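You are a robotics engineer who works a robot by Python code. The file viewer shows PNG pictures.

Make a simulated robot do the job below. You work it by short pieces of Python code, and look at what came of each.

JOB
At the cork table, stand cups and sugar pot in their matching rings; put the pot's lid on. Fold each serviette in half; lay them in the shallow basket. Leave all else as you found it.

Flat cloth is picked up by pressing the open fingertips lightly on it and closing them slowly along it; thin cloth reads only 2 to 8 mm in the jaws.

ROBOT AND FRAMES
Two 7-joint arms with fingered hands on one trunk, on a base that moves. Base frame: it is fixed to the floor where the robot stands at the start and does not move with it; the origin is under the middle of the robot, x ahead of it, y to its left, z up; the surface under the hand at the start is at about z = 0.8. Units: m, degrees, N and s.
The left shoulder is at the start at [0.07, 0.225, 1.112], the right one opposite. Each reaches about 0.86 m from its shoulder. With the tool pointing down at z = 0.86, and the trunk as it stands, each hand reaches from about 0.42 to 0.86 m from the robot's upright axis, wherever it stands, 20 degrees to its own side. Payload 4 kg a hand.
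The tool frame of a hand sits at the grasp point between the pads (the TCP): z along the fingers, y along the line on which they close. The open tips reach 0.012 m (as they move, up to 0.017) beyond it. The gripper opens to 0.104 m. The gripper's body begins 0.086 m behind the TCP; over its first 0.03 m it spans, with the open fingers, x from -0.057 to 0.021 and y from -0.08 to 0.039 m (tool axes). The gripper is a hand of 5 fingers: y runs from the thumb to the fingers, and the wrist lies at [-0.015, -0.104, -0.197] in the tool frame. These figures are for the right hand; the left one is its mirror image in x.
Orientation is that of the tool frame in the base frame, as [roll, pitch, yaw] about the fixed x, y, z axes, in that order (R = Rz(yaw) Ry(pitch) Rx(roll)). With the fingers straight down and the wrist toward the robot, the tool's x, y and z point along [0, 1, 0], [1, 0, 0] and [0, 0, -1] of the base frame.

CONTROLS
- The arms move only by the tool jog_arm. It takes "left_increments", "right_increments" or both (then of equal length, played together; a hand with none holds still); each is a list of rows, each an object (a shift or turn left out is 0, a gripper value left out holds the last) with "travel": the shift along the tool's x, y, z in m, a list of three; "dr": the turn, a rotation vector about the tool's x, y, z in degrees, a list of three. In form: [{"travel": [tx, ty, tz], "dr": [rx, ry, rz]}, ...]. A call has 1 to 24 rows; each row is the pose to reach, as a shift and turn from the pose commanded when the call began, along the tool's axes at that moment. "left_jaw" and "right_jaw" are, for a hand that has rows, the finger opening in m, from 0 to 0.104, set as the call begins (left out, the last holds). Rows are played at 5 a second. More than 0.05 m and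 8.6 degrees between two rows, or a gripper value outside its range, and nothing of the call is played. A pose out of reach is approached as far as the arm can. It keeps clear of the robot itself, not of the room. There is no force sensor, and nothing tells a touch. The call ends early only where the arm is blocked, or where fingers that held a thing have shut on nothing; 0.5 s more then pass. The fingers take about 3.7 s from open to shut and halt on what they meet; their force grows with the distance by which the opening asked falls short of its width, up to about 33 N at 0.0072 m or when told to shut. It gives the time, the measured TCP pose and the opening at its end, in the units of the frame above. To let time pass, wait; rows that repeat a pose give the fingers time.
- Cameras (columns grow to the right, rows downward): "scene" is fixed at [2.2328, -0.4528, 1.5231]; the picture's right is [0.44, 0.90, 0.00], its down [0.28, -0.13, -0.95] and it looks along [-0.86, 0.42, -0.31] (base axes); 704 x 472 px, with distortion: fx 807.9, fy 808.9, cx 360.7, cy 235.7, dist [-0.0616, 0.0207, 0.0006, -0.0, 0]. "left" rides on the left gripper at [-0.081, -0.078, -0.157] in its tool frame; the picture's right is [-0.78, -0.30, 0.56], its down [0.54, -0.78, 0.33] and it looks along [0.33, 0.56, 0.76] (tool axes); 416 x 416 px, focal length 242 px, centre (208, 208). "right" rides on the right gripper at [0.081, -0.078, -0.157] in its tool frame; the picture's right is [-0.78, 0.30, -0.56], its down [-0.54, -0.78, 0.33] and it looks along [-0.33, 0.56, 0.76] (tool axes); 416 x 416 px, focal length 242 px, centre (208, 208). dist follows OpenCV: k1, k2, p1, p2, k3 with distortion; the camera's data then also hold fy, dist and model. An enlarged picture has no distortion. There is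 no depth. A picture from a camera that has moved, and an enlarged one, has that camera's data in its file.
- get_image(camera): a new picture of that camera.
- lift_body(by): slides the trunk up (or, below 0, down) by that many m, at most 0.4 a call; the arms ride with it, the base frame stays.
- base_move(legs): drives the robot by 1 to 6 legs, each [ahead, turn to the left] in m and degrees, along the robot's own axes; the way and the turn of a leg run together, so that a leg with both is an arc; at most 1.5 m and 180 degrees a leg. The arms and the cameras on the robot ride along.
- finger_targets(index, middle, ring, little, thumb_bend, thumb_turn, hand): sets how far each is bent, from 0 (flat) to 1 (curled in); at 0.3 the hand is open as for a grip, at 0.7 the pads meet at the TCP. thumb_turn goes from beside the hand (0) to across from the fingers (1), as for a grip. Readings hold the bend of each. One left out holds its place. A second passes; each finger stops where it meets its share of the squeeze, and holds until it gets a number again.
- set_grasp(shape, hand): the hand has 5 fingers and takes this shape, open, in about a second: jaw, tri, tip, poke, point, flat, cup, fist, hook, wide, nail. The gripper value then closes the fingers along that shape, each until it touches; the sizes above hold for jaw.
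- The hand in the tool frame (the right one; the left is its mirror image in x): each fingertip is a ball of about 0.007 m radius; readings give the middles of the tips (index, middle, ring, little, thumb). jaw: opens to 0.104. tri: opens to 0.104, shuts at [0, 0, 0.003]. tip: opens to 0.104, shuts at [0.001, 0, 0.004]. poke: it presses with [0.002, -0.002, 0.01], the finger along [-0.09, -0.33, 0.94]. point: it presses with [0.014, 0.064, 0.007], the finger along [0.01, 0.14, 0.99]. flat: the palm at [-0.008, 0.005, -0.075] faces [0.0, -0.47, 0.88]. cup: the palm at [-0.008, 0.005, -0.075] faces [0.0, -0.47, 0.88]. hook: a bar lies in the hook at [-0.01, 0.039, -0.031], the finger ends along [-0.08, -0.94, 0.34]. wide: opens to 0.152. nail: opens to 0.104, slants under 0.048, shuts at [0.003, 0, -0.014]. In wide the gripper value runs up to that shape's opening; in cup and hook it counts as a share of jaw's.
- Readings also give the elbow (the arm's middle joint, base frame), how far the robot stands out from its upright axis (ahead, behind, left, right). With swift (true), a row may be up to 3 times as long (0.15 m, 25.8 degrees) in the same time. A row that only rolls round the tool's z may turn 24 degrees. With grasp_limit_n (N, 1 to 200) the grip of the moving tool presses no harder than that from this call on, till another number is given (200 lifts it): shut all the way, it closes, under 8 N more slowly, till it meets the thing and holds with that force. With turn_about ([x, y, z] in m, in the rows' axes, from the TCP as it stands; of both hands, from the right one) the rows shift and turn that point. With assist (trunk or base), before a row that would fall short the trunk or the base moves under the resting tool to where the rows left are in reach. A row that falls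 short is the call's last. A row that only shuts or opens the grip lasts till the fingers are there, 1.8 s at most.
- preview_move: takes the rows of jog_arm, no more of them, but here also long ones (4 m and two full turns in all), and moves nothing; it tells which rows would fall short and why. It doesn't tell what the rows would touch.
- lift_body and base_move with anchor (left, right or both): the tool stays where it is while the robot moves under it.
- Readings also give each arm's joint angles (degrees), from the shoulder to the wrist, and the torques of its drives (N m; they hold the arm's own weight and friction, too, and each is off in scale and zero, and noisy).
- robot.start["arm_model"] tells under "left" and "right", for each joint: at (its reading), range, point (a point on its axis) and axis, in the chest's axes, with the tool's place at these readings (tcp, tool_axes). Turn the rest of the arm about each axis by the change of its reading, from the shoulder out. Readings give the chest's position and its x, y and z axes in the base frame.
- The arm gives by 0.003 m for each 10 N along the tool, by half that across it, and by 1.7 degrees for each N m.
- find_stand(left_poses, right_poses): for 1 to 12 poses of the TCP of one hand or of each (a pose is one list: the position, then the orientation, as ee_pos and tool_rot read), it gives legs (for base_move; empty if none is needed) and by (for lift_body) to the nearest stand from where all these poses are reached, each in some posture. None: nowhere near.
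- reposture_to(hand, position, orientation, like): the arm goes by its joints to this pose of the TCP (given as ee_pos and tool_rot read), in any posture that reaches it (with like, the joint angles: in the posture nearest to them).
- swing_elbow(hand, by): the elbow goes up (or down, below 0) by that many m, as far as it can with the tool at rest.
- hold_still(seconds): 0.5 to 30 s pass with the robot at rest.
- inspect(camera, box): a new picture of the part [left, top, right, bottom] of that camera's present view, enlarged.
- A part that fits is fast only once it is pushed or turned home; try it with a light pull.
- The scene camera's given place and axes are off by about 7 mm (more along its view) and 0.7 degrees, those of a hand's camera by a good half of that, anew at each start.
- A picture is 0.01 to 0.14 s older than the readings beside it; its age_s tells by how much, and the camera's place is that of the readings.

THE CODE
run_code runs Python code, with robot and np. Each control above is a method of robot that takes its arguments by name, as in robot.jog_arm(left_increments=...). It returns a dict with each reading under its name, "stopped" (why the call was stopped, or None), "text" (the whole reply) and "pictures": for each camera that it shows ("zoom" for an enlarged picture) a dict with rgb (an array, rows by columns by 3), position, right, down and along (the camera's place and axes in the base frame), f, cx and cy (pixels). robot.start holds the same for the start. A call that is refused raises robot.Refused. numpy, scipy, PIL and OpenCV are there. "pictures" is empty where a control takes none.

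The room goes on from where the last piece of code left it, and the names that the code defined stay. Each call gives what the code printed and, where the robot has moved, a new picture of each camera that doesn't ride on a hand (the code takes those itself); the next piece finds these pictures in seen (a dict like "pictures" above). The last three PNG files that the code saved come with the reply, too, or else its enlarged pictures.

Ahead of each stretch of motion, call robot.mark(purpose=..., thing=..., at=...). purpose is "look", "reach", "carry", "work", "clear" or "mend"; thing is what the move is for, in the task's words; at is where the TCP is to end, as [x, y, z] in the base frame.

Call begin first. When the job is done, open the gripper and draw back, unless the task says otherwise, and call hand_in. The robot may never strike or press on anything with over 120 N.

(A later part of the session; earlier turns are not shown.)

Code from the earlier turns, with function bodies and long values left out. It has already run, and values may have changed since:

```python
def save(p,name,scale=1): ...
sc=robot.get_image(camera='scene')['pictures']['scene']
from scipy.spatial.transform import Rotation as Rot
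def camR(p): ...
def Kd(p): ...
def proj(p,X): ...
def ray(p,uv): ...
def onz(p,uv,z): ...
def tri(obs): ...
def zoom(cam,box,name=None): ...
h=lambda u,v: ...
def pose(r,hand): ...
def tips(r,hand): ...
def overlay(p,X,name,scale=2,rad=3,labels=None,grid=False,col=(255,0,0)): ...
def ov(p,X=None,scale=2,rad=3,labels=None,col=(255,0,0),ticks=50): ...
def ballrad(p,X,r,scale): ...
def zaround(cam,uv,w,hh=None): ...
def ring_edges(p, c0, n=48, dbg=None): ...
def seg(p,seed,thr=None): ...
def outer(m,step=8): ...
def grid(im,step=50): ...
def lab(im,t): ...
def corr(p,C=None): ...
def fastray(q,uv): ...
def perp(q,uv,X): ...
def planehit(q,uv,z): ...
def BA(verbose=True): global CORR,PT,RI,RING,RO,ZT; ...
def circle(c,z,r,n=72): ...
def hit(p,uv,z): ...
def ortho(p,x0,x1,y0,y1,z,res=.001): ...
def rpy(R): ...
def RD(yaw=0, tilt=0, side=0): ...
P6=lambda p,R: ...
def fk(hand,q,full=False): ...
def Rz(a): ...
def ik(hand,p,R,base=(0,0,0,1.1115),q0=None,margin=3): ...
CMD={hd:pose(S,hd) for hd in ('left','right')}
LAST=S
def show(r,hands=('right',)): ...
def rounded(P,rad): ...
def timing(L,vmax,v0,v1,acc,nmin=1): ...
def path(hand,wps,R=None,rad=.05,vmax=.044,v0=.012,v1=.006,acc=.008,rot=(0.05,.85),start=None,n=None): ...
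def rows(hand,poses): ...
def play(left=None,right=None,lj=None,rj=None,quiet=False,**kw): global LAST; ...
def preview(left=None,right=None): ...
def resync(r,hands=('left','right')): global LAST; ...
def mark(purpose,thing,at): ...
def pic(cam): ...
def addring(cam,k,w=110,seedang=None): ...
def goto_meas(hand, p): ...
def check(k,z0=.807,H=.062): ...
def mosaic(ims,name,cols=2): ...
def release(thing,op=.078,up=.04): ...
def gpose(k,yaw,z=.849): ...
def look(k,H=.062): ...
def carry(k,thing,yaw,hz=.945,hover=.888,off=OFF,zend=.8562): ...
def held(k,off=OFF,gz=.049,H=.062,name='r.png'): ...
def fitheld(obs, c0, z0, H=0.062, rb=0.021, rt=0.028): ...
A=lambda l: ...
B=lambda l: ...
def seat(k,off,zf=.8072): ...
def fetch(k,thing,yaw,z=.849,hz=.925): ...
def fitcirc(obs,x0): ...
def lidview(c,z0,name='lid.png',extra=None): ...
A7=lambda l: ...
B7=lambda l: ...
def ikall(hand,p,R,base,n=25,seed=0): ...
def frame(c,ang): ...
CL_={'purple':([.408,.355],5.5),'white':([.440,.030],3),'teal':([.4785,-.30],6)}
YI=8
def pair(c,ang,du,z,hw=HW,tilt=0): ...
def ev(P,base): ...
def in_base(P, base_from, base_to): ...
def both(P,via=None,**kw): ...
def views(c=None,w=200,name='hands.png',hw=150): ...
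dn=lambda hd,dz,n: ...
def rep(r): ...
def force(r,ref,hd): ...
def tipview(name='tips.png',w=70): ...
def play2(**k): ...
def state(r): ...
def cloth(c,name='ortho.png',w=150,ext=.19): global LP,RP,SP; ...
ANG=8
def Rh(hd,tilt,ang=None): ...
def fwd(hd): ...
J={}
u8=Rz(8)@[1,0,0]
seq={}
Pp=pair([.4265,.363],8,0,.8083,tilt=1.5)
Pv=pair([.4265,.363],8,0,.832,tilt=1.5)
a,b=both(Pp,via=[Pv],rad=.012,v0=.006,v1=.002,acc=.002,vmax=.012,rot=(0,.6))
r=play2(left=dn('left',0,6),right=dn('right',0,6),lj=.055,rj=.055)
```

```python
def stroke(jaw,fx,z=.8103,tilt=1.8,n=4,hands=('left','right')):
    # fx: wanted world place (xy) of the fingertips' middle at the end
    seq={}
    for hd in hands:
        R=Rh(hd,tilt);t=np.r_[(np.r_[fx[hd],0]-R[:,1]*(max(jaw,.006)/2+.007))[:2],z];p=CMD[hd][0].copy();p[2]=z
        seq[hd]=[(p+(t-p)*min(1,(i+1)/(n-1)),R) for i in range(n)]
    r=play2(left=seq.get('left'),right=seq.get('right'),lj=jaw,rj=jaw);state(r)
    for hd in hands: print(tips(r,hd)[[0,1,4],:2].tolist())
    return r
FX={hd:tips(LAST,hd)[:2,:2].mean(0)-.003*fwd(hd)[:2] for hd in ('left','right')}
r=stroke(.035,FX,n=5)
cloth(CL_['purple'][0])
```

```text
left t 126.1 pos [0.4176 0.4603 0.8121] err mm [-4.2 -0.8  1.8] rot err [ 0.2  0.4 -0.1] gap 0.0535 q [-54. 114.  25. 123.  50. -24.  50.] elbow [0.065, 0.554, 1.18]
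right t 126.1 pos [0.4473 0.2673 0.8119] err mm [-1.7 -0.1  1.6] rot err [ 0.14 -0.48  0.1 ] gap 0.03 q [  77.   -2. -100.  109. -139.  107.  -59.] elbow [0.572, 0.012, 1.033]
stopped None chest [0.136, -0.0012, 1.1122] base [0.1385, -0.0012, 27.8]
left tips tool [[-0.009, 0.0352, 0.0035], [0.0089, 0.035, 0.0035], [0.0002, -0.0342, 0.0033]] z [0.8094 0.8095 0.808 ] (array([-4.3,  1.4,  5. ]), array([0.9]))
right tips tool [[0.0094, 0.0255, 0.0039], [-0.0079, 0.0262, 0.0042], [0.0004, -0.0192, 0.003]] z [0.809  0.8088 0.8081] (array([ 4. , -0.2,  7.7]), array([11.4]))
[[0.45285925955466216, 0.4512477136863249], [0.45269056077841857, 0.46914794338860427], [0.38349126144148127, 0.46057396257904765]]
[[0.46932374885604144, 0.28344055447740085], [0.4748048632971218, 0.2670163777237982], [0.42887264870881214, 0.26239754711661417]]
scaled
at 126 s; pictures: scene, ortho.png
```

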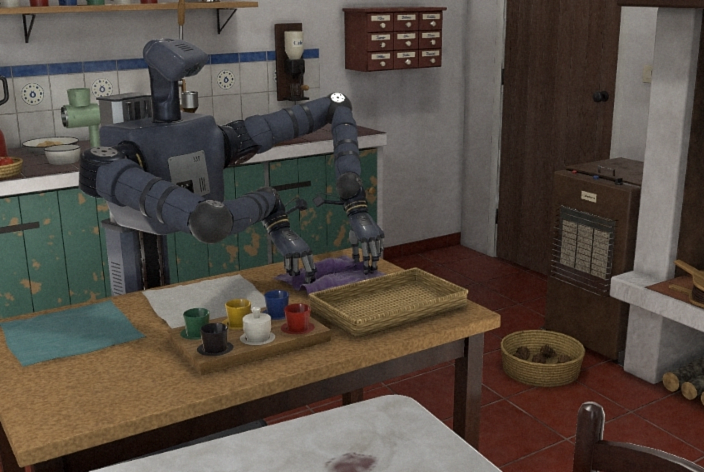

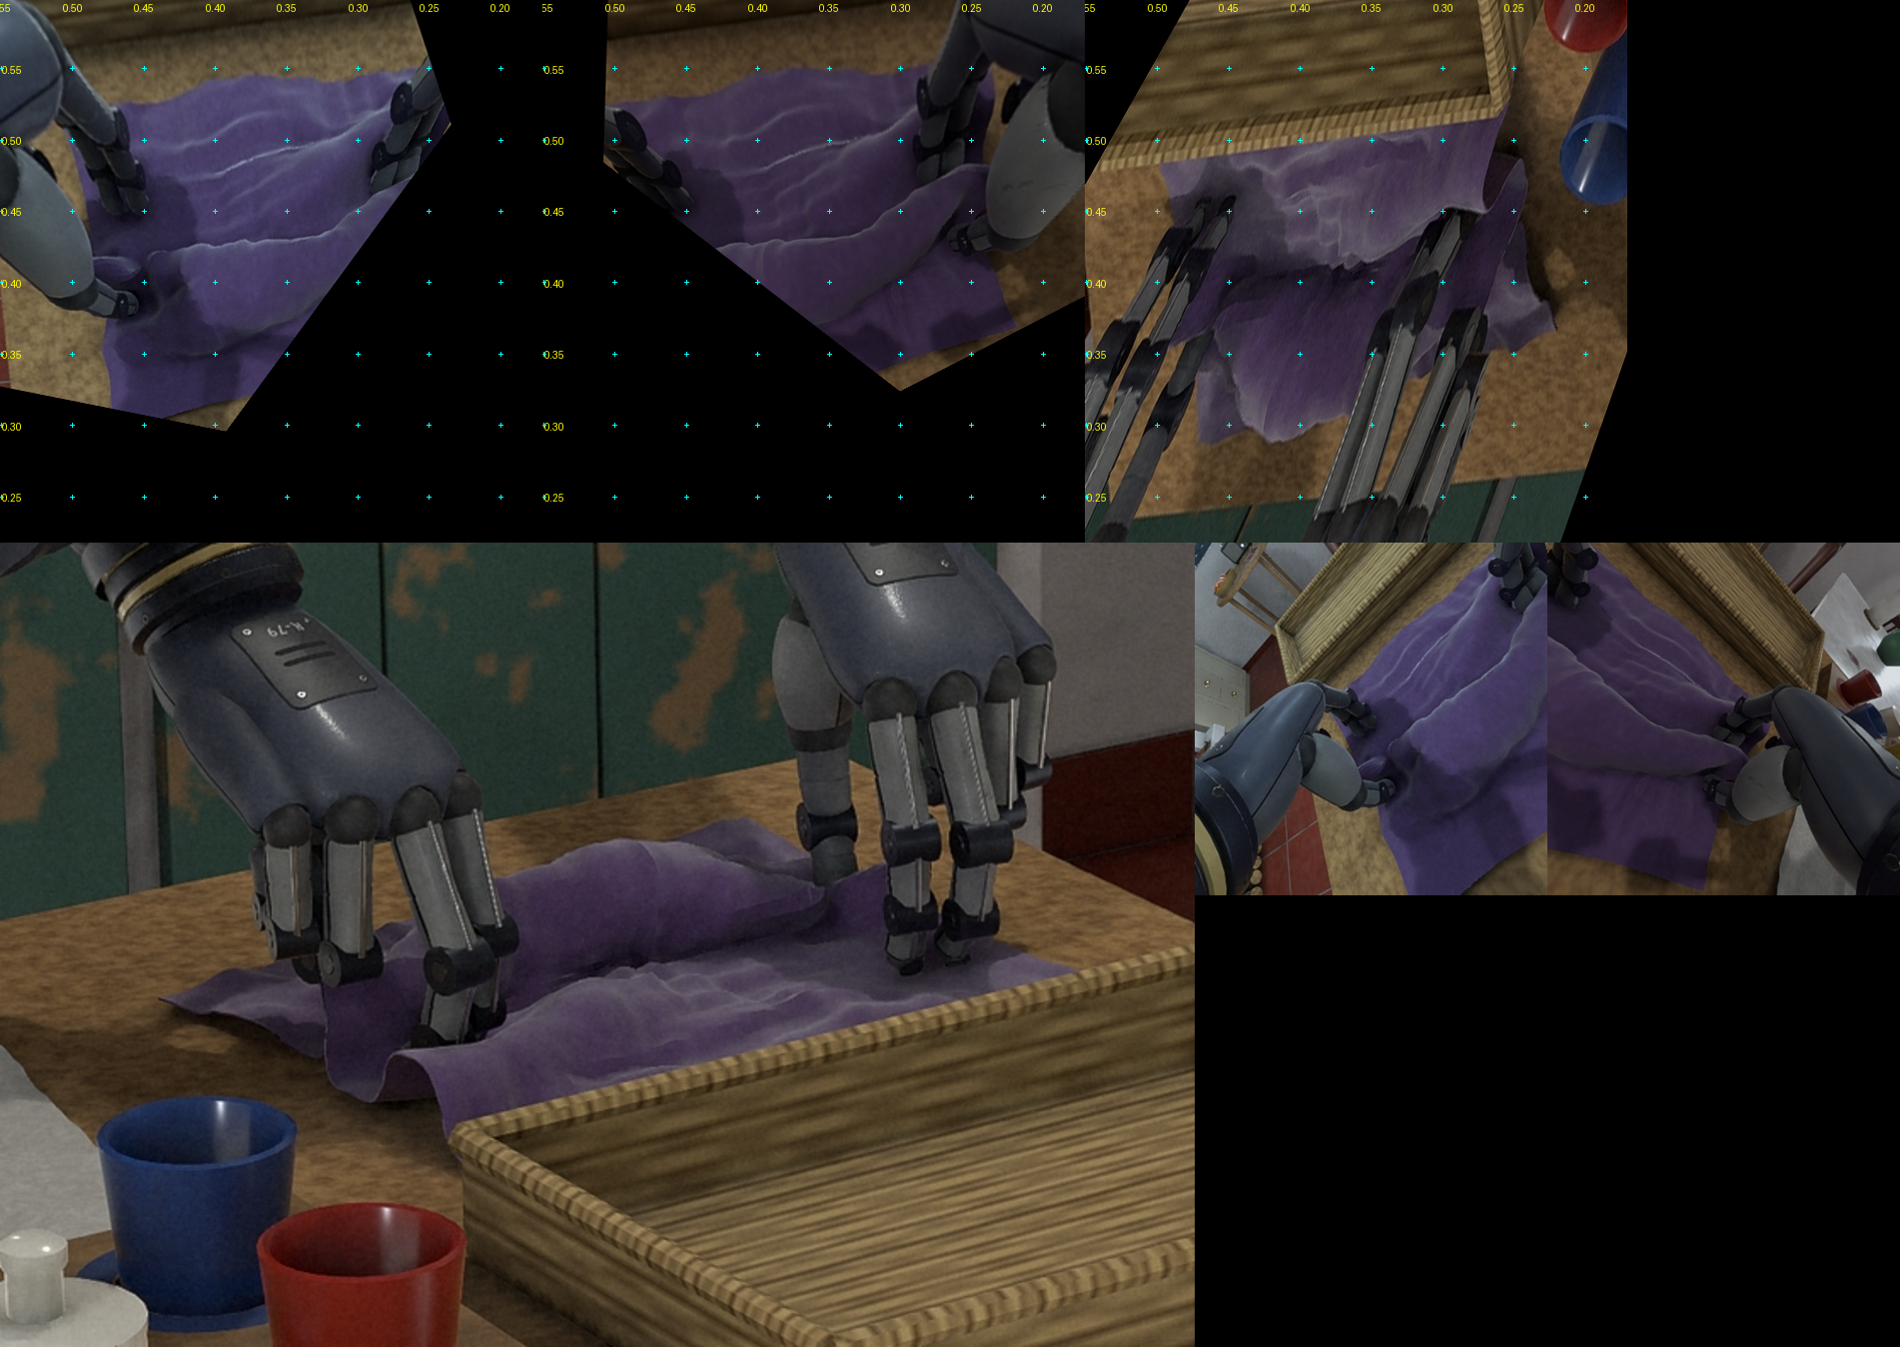

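```python
mark('mend','purple serviette',CMD['right'][0])
seq={};J={}
for hd,g0,dd in (('left',.0535,.039),('right',.032,.068)):
    p=pose(LAST,hd)[0];J[hd]=g0+dd;n=int(np.ceil(dd/.0056))
    q=lambda s,z,t:(np.r_[(p-u8*s)[:2],z],Rh(hd,t))
    seq[hd]=[q(dd/2*min(1,(i+1)/n),.8105+.0012*min(1,i/8),4.0) for i in range(14)]
    seq[hd]+=[q(dd/2,.818,3.5),q(dd/2-.002,.828,2.5),q(dd/2-.008,.838,1.5)]
r=play2(left=seq['left'],right=seq['right'],lj=J['left'],rj=J['right']);state(r)
cloth(CL_['purple'][0])
```

```text
left t 130.1 pos [0.4041 0.4601 0.8354] err mm [-2.1  1.4 -2.6] rot err [ 0.  -0.1  0.2] gap 0.0935 q [-41. 113.  14. 126.  54. -24.  47.] elbow [0.044, 0.546, 1.2]
right t 130.1 pos [0.4199 0.2634 0.8364] err mm [-1.7 -0.3 -1.6] rot err [-0.27  0.23 -0.  ] gap 0.0975 q [  76.   -5.  -96.  111. -137.  114.  -59.] elbow [0.561, 0.025, 1.03]
stopped None chest [0.1385, 0.0002, 1.1126] base [0.1385, -0.0012, 27.8]
left tips tool [[-0.0086, 0.0533, 0.0043], [0.0091, 0.0533, 0.0045], [0.0003, -0.0529, 0.0032]] z [0.8326 0.8324 0.8307] (array([ 1.1, -1.7, -2.6]), array([-0.4]))
right tips tool [[0.0083, 0.0566, 0.0037], [-0.0088, 0.0569, 0.0035], [0.0006, -0.0579, 0.0017]] z [0.8339 0.8341 0.8335] (array([ 0. , -0.9,  0.8]), array([0.6]))
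scaled
at 130 s; pictures: scene, ortho.png
```

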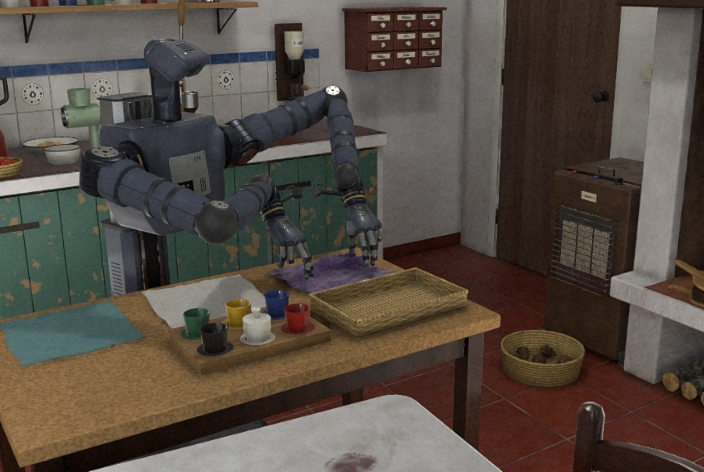

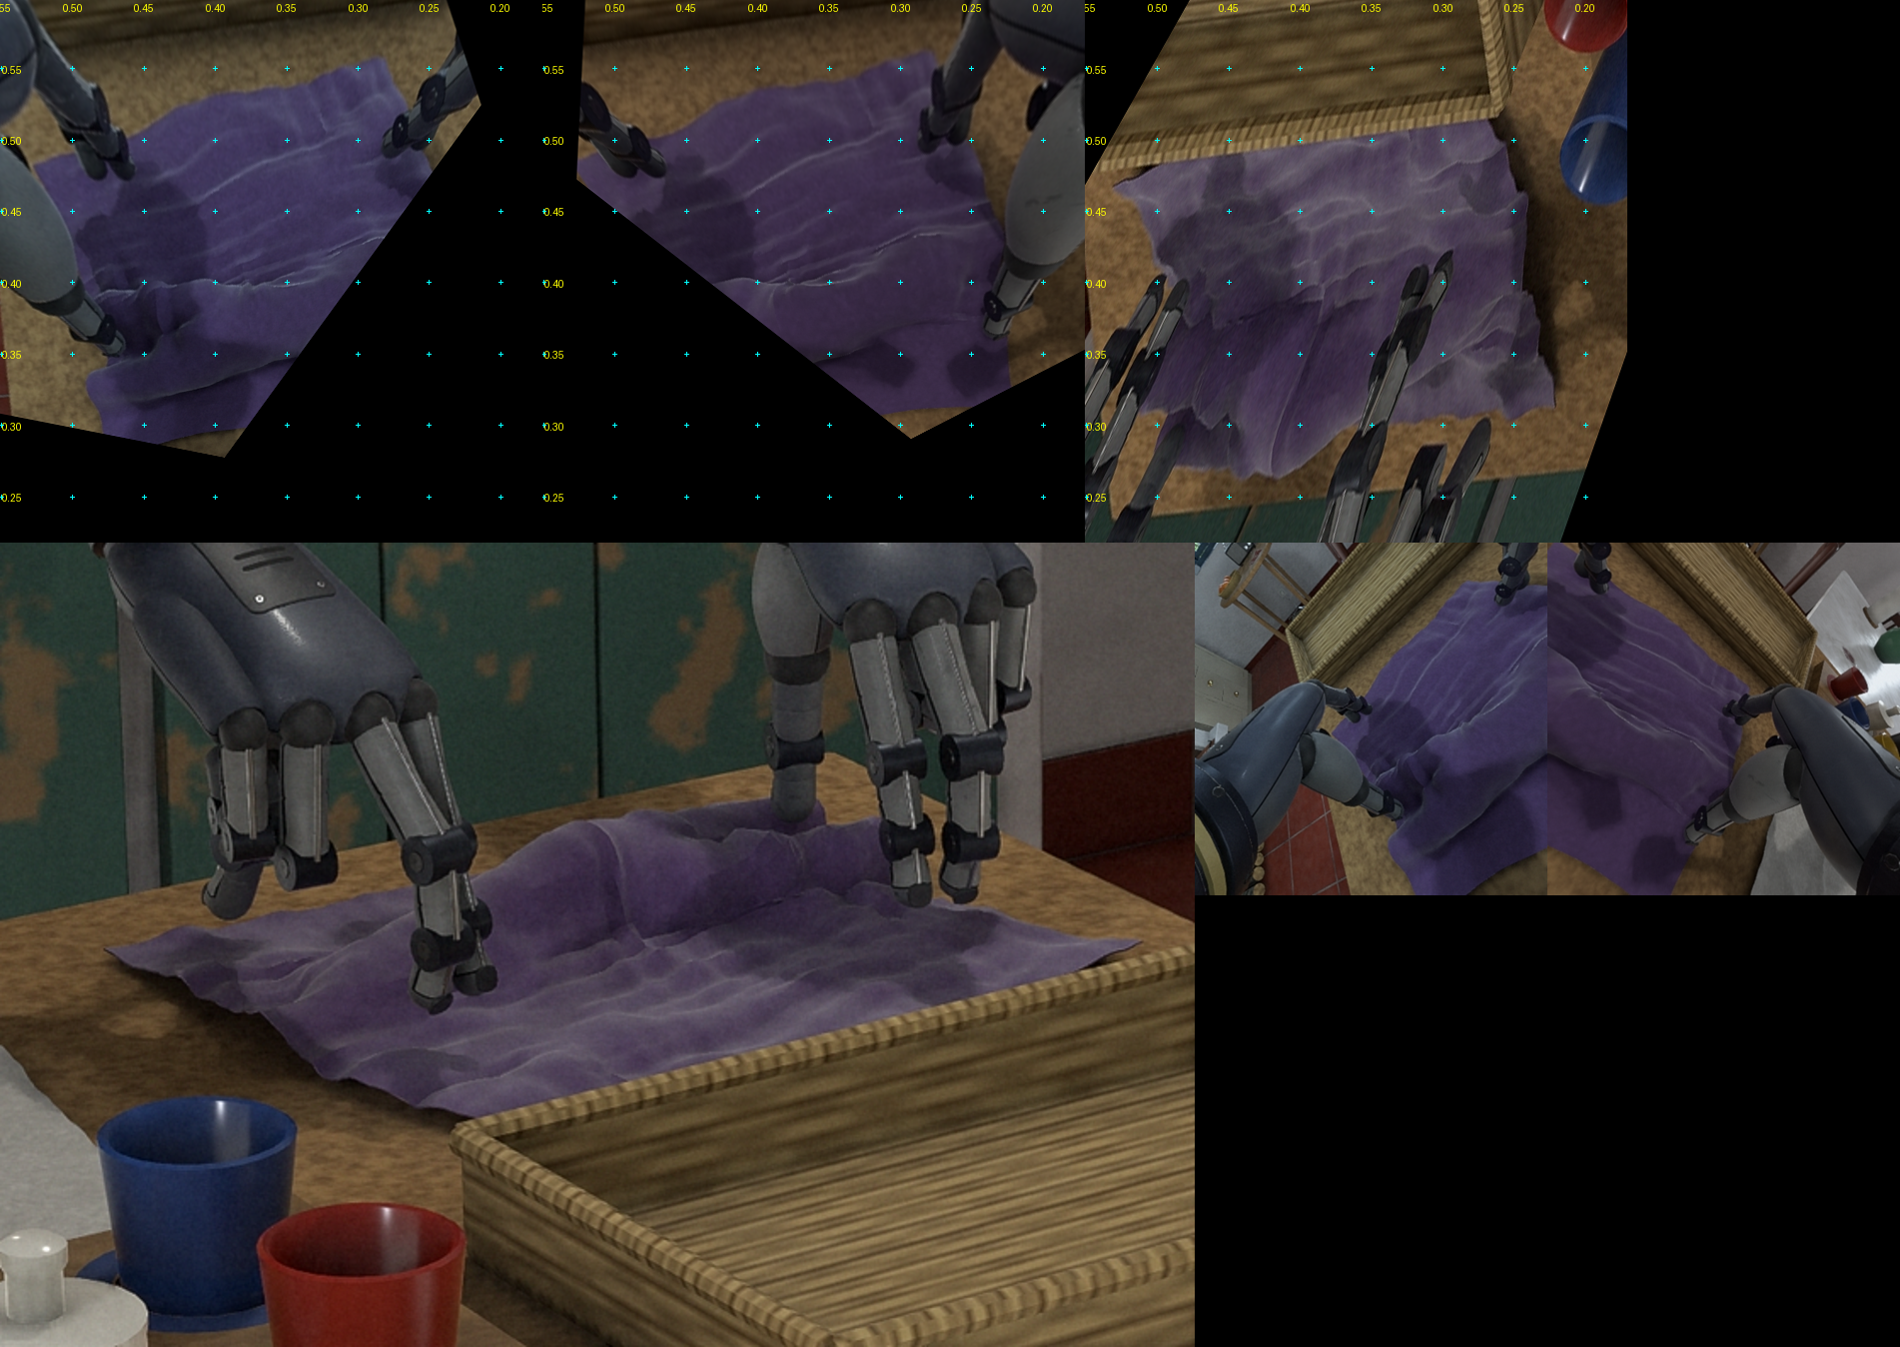

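```python
a=zoom('left',[150,180,386,416]);a['cam']='left';b=zoom('right',[0,100,316,416]);b['cam']='right'
s=zaround('scene',proj(corr(sc),[.37,.46,.81])[0],80)
mosaic([ov(a,scale=2.2),ov(b,scale=2.2),ov(s,scale=1.8)],'z1.png')
```

```text
at 130 s; pictures: z1.png
```

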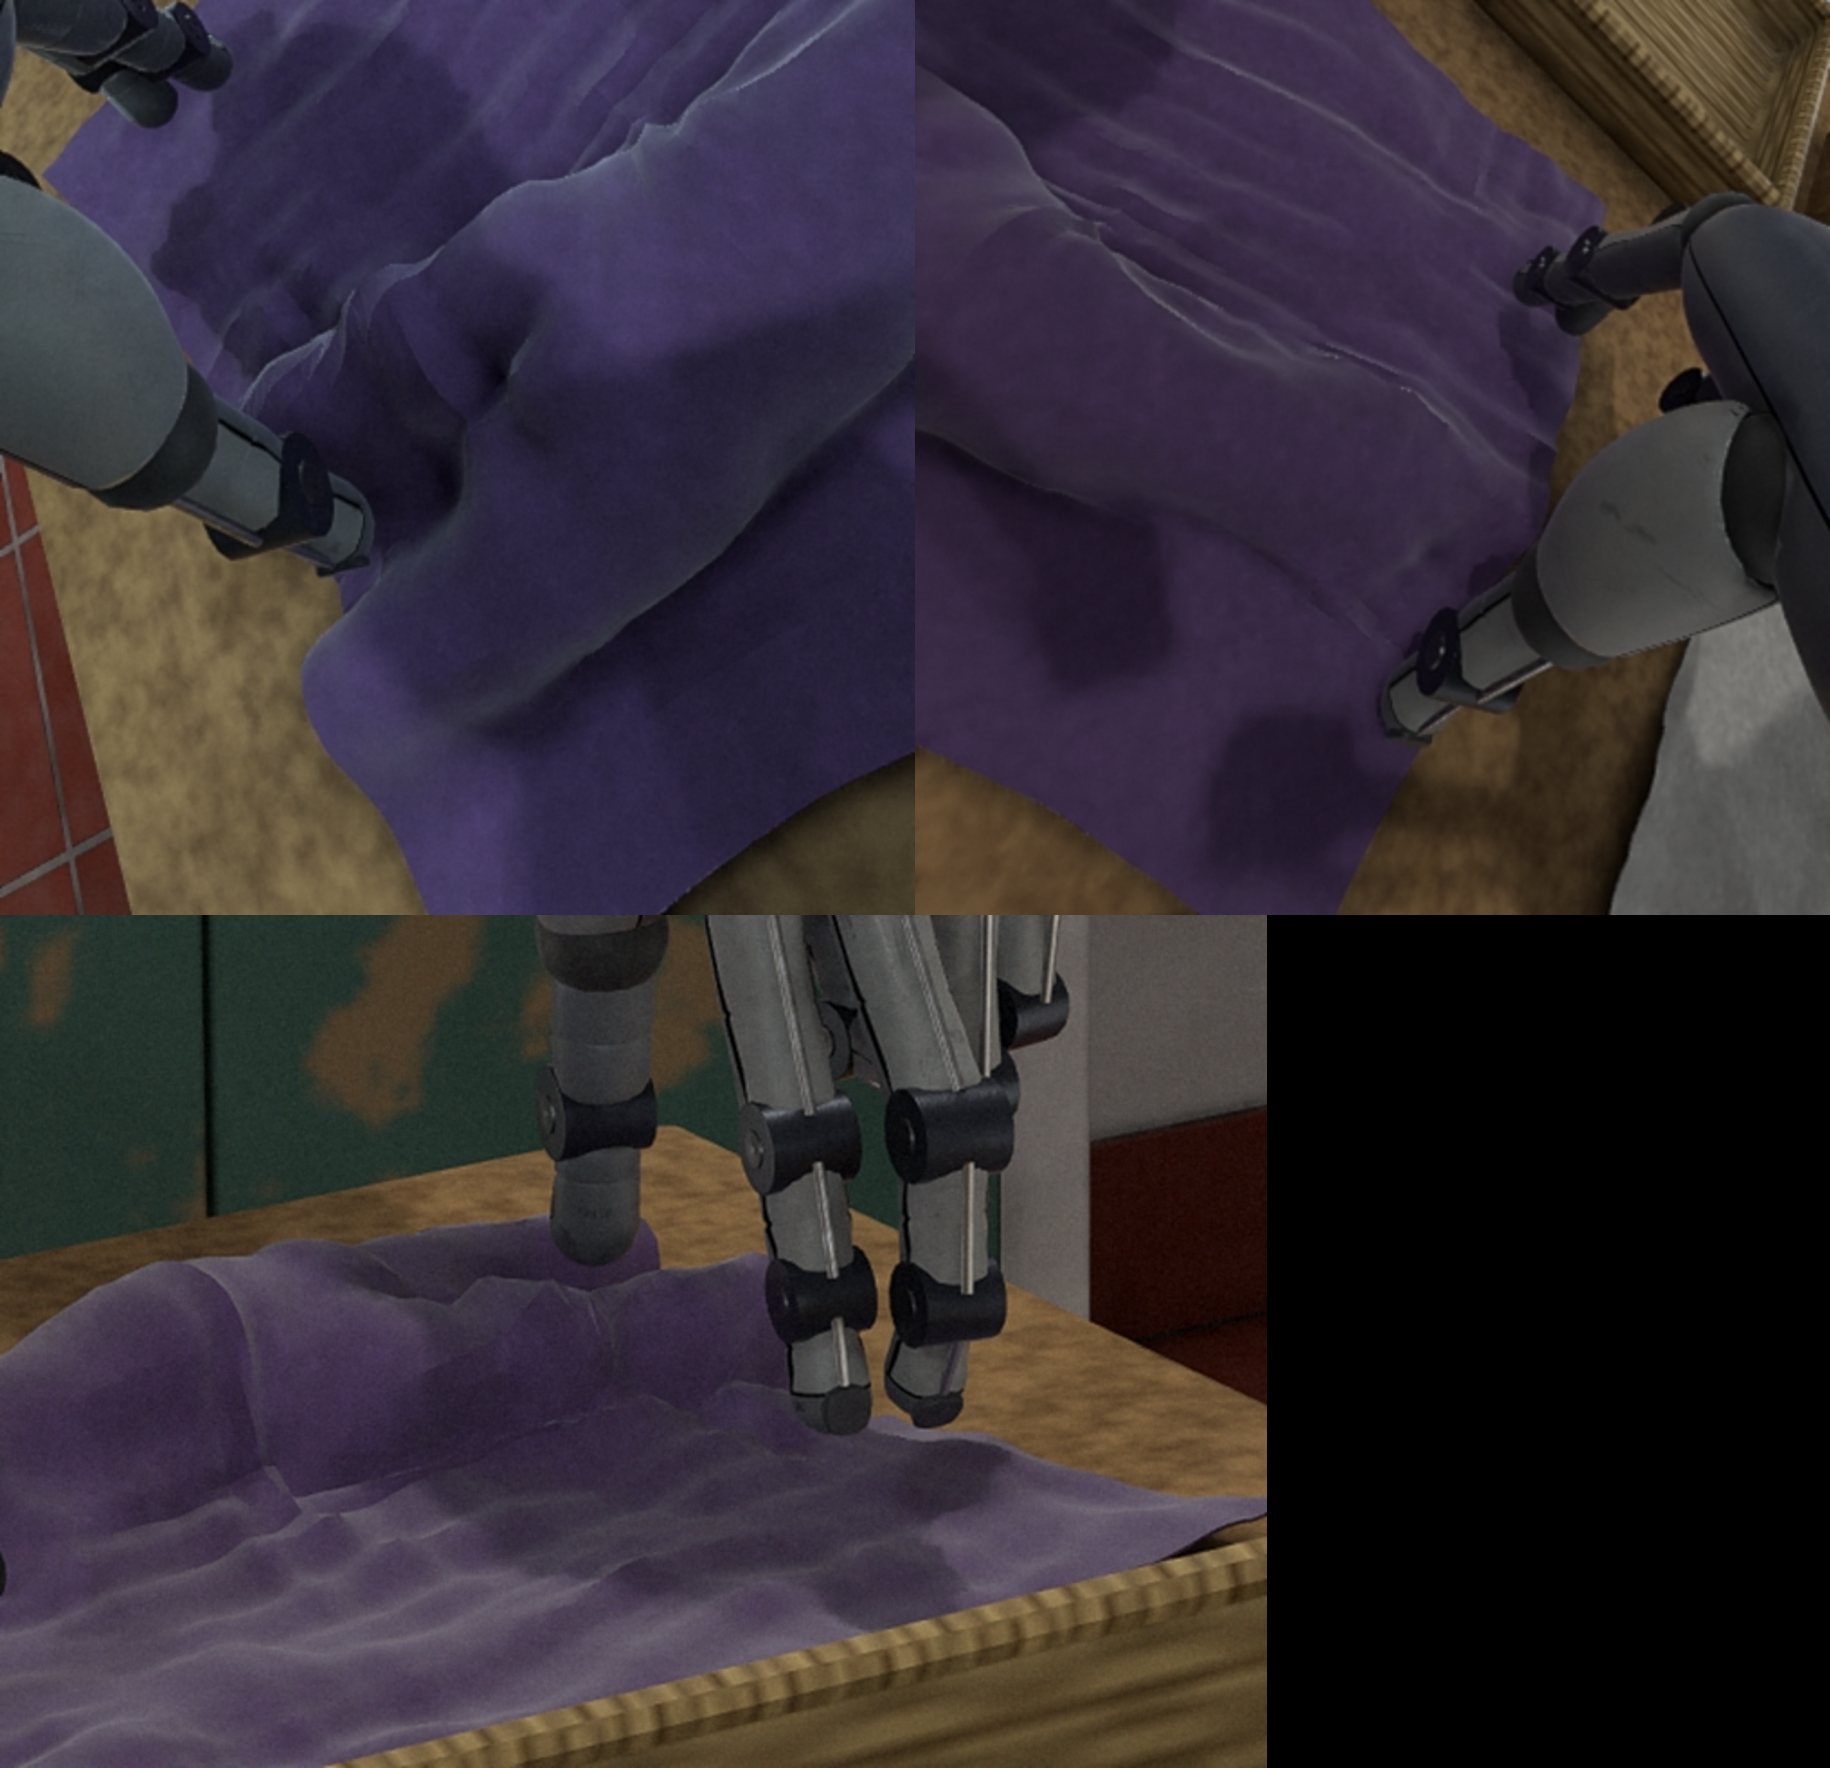

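```python
FREE=LAST
Pp={'left':(np.array([.3808,.458,.8092]),RD(8,.7)),'right':(np.array([.4335,.2645,.8092]),RD(20,.7))}
Pv={hd:(np.r_[p[:2],.837],R) for hd,(p,R) in Pp.items()}
a,b=both(Pv,n=None,v0=.004,v1=.003,acc=.001,vmax=.004,rot=(0,.9))
print(len(a),preview(a,b)[:60])
a+= [a[-1]]*max(0,9-len(a));b+=[b[-1]]*max(0,9-len(b))
r=play2(left=a,right=b,lj=.046,rj=.06)
a,b=both(Pp,v0=.005,v1=.002,acc=.002,vmax=.008,rot=(0,.6))
r=play2(left=a,right=b);state(r)
for hd in ('left','right'): print(tips(r,hd)[[0,1,4],:2].tolist())
cloth(CL_['purple'][0])
```

```text
Traceback (most recent call last):
  File "code53", line 5, in <module>
    a,b=both(Pv,n=None,v0=.004,v1=.003,acc=.001,vmax=.004,rot=(0,.9))
        ~~~~^^^^^^^^^^^^^^^^^^^^^^^^^^^^^^^^^^^^^^^^^^^^^^^^^^^^^^^^^
  File "code38", line 6, in both
    a,b=mk('left'),mk('right');n=max(len(a),len(b))
        ~~^^^^^^^^
  File "code38", line 5, in <lambda>
    mk=lambda hd,n=None: path(hd,([v[hd][0] for v in via] if via else [])+[P[hd][0]],P[hd][1],n=n,**kw)
                         ~~~~^^^^^^^^^^^^^^^^^^^^^^^^^^^^^^^^^^^^^^^^^^^^^^^^^^^^^^^^^^^^^^^^^^^^^^^^^^
TypeError: path() got multiple values for keyword argument 'n'
at 130 s; pictures: none, as the robot has not moved
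```

```python
a,b=both(Pv,v0=.004,v1=.003,acc=.001,vmax=.003,rot=(0,.9))
a2,b2=[],[]
for hd,l in (('left',a2),('right',b2)): l+=path(hd,[Pp[hd][0]],Pp[hd][1],start=Pv[hd],v0=.004,v1=.002,acc=.002,vmax=.006)
a+=a2;b+=b2
print(len(a),len(b),preview(a,b)[:60])
r=play2(left=a,right=b,lj=.046,rj=.06);state(r)
for hd in ('left','right'): print(tips(r,hd)[[0,1,4],:2].tolist())
cloth(CL_['purple'][0])
```

```text
15 15 every row is in reach
left fingertips at the last pose, as n
left t 133.6 pos [0.3795 0.4581 0.8115] err mm [-1.3  0.1  2.3] rot err [ 0.18  0.13 -0.2 ] gap 0.0455 q [-47. 106.  18. 130.  41. -32.  59.] elbow [0.022, 0.55, 1.166]
right t 133.6 pos [0.4315 0.264  0.8121] err mm [-2.  -0.5  2.9] rot err [0.06 0.13 0.2 ] gap 0.0602 q [  75.   -2.  -99.  111. -139.  107.  -62.] elbow [0.571, 0.01, 1.027]
stopped None chest [0.137, -0.0015, 1.113] base [0.1385, -0.0013, 27.8]
left tips tool [[-0.0089, 0.0306, 0.0042], [0.0089, 0.0303, 0.0037], [0.0004, -0.0305, 0.0027]] z [0.8076 0.8081 0.8085] (array([-0.7,  0.9, 13. ]), array([11.8]))
right tips tool [[0.0084, 0.0369, 0.0041], [-0.0084, 0.0366, 0.0045], [0.0005, -0.0388, 0.003]] z [0.8084 0.808  0.8087] (array([0.9, 1.4, 9.3]), array([10.6]))
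[[0.41106481965105457, 0.4534544518365042], [0.40834693704196273, 0.47104651470681735], [0.3492561437296814, 0.45437147753119983]]
[[0.4632660489418163, 0.2846450418583304], [0.4687892055151523, 0.2687769059666895], [0.3949432488058044, 0.2510888371226564]]
scaled
at 134 s; pictures: scene, ortho.png
```

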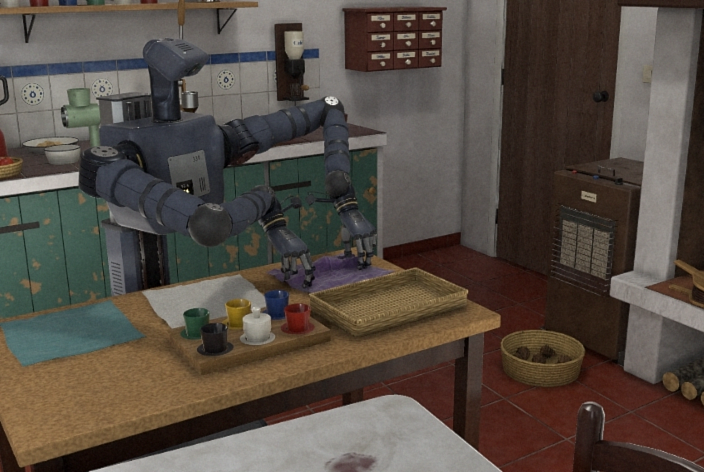

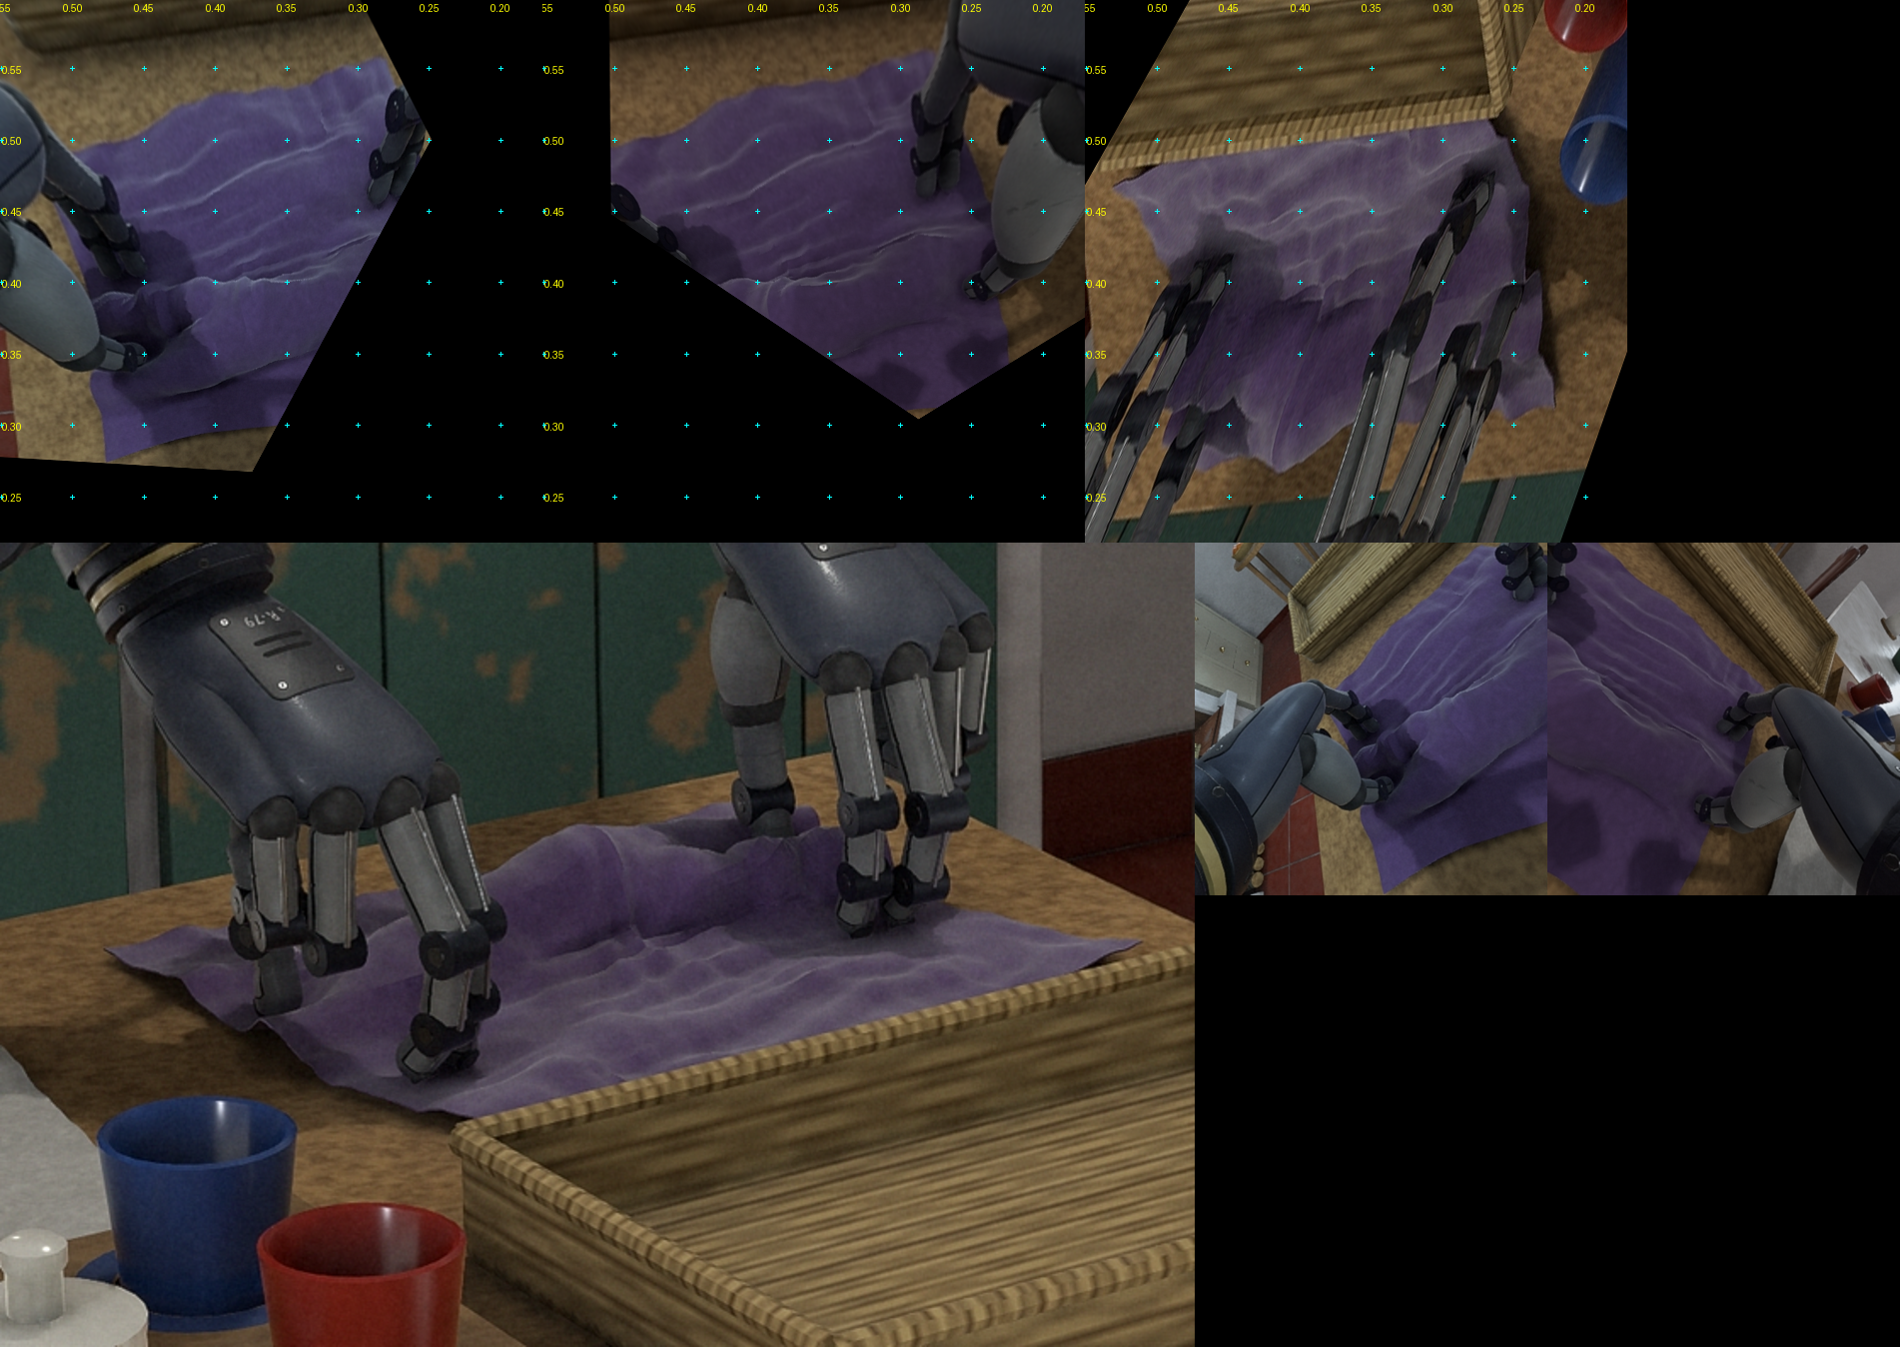

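```python
mark('work','purple serviette',CMD['right'][0])
def shut(dl,dr,n=14,nm=9,dz=.0003):
    seq={}
    for hd,d in (('left',dl),('right',dr)):
        p,R=CMD[hd];f=R[:,1]*[1,1,0]
        seq[hd]=[(p+f*d*min(1,(i+1)/nm)+[0,0,dz],R) for i in range(n)]
    r=play2(left=seq['left'],right=seq['right'],lj=0.0,rj=0.0,grasp_limit_n=200);state(r)
    for hd in ('left','right'): print(tips(r,hd)[[0,1,4],:2].round(4).tolist())
    return r
r=shut(.014,.018)
cloth(CL_['purple'][0])
```

```text
left t 136.9 pos [0.3929 0.4604 0.8099] err mm [-1.8  0.5  0.4] rot err [ 0.06 -0.4  -0.1 ] gap 0.0 q [-50. 109.  21. 128.  40. -31.  62.] elbow [0.038, 0.552, 1.17]
right t 136.9 pos [0.449  0.27   0.8112] err mm [-1.4 -0.7  1.7] rot err [-0.   0.   0.1] gap 0.0 q [  80.   -1. -102.  109. -136.  102.  -61.] elbow [0.579, 0.009, 1.051]
stopped None chest [0.1373, -0.0009, 1.1115] base [0.1386, -0.0012, 27.8]
left tips tool [[-0.0079, -0.0031, 0.0017], [0.0099, -0.0071, 0.0002], [-0.0024, -0.0145, 0.0005]] z [0.8081 0.8096 0.8091] (array([ 0.6, -0.4,  6.6]), array([7.3]))
right tips tool [[0.0065, -0.003, 0.0019], [-0.0085, -0.0062, 0.0003], [0.0013, -0.0185, 0.0021]] z [0.8093 0.8108 0.8089] (array([0. , 0.1, 9.4]), array([9.5]))
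[[0.3909, 0.4522], [0.3845, 0.4692], [0.3789, 0.456]]
[[0.444, 0.2751], [0.4461, 0.2599], [0.4312, 0.2649]]
scaled
at 137 s; pictures: scene, ortho.png
```

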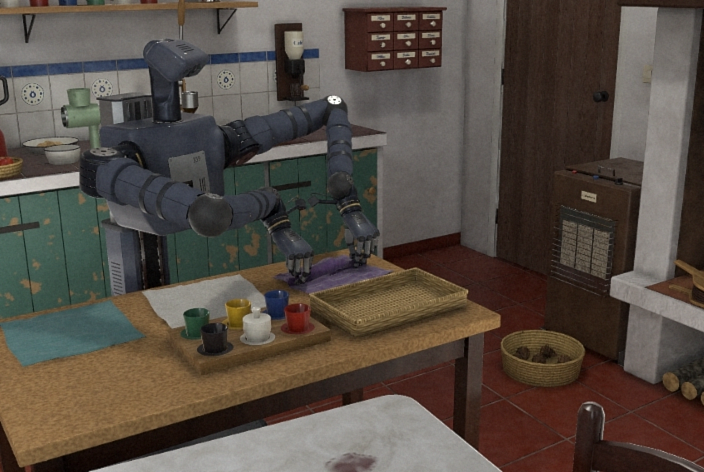

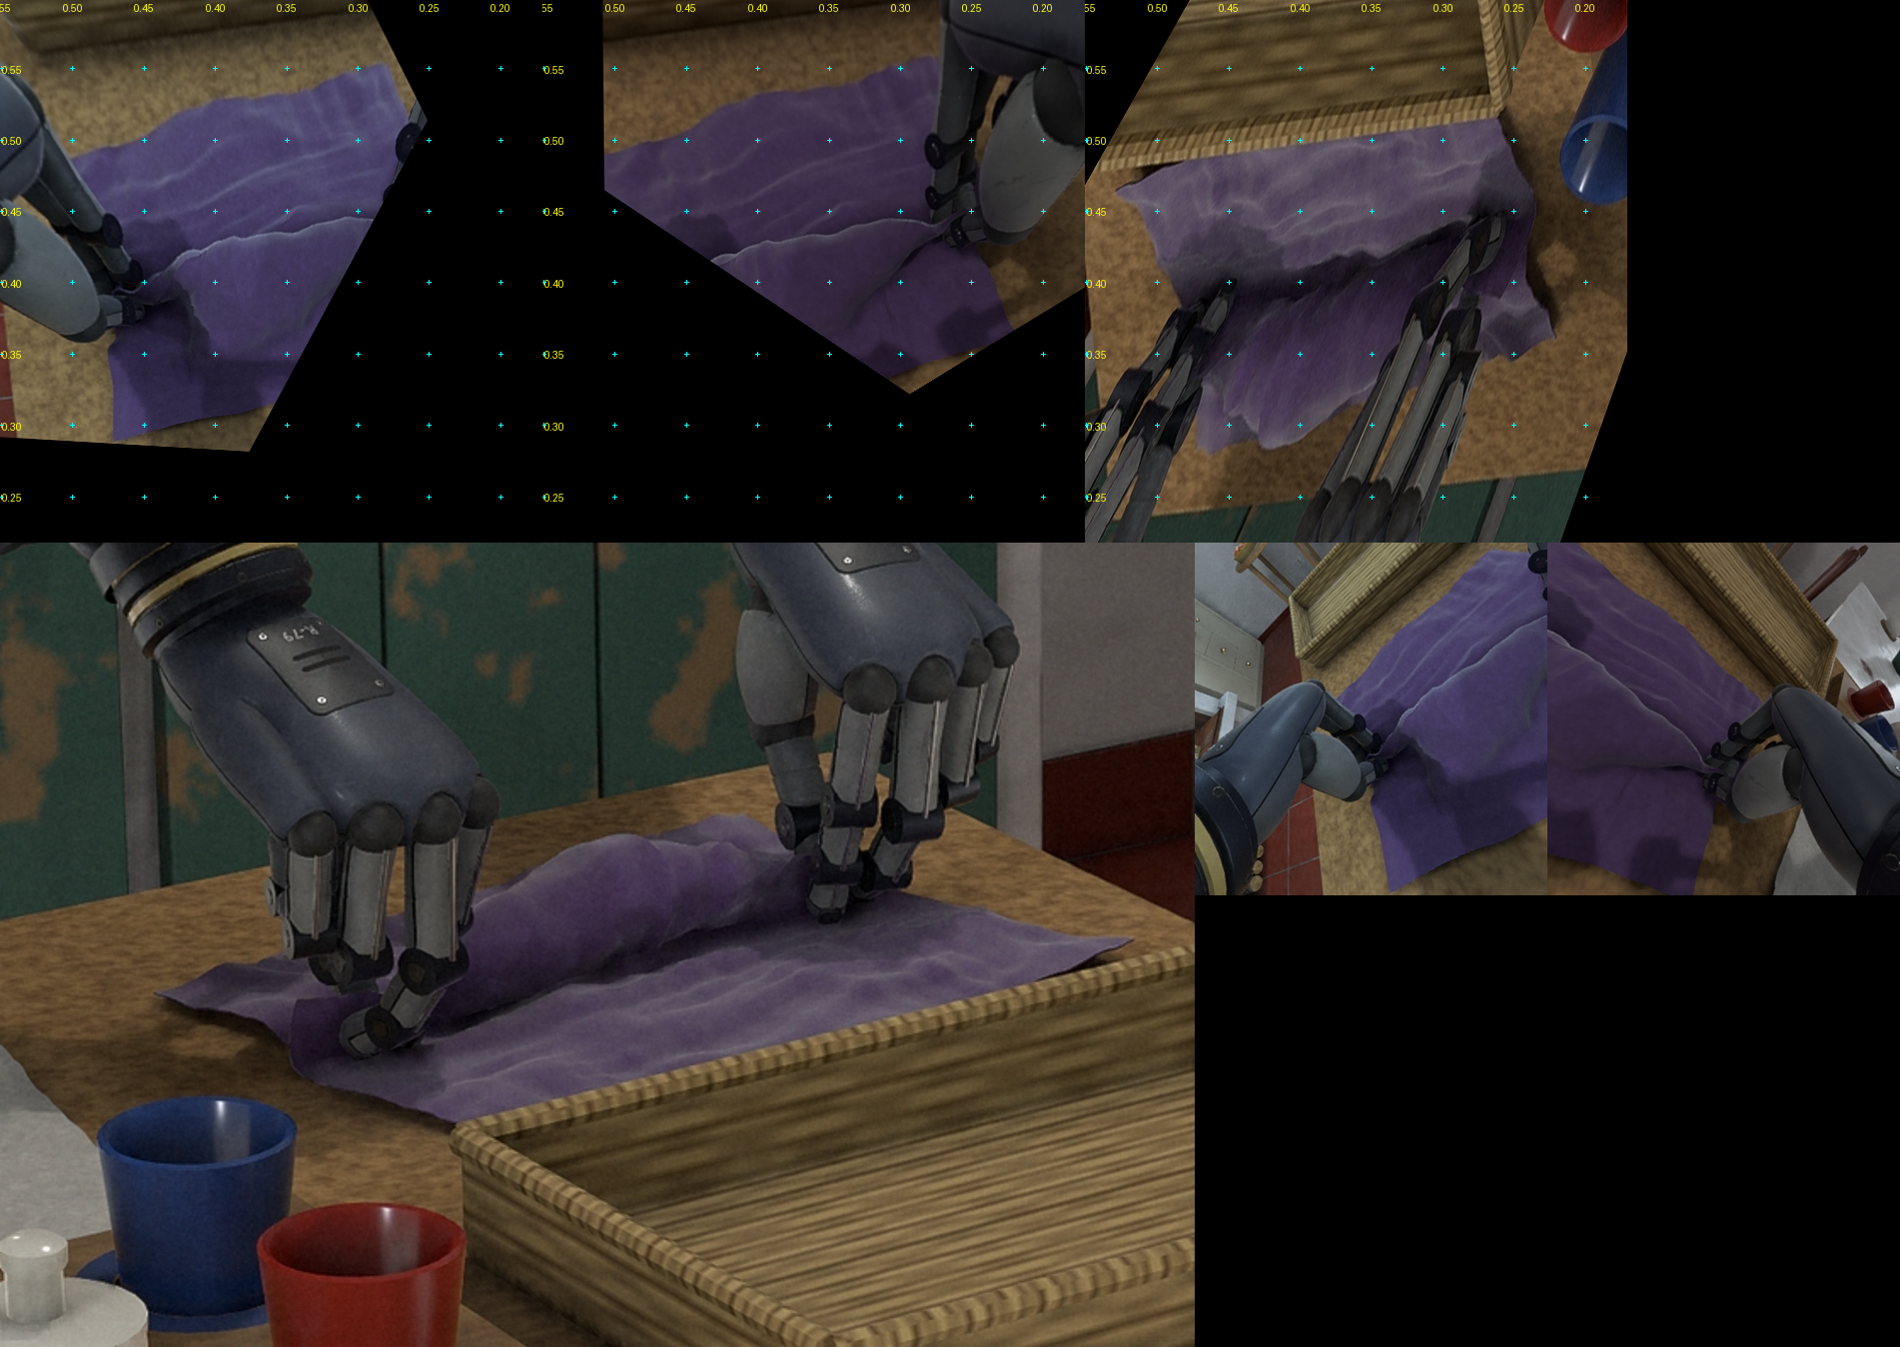

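```python
mark('mend','purple serviette',CMD['right'][0])
seq={}
for hd in ('left','right'):
    p,R=CMD[hd];R5=Rot.from_rotvec(R[:,0]*np.radians(-4)).as_matrix()@R
    assert R5[2,1]>R[2,1]
    q=lambda z,R:(np.r_[p[:2],z],R)
    seq[hd]=[q(.8135,R5)]*7+[q(.8115,R),q(.8095,R)]
r=play2(left=seq['left'],right=seq['right'],lj=.021,rj=.033);state(r)
for hd in ('left','right'): print(tips(r,hd)[[0,1,4],:2].round(4).tolist())
cloth(CL_['purple'][0])
```

```text
left t 139.2 pos [0.3947 0.4601 0.8121] err mm [0.  0.2 2.6] rot err [-0.03 -0.51 -0.2 ] gap 0.0213 q [-50. 109.  21. 128.  41. -31.  62.] elbow [0.038, 0.552, 1.171]
right t 139.2 pos [0.45   0.2709 0.8125] err mm [-0.4  0.2  3. ] rot err [-0.13  0.06  0.1 ] gap 0.0338 q [  80.   -2. -102.  109. -136.  102.  -61.] elbow [0.578, 0.01, 1.052]
stopped None chest [0.1377, -0.0011, 1.1121] base [0.1385, -0.0013, 27.8]
left tips tool [[-0.0097, 0.0172, 0.004], [0.009, 0.0173, 0.0035], [0.0017, -0.0179, 0.0023]] z [0.8085 0.8089 0.8094] (array([ 5.2, -2.9,  8. ]), array([14.3]))
right tips tool [[0.0094, 0.0227, 0.0043], [-0.0089, 0.0239, 0.0042], [0.0, -0.0253, 0.0027]] z [0.8084 0.8086 0.8095] (array([ 1.8,  1. , 10. ]), array([12.1]))
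[[0.4131, 0.4528], [0.4107, 0.4714], [0.3768, 0.4594]]
[[0.4681, 0.2875], [0.4755, 0.2708], [0.4263, 0.2622]]
scaled
at 139 s; pictures: scene, ortho.png
```

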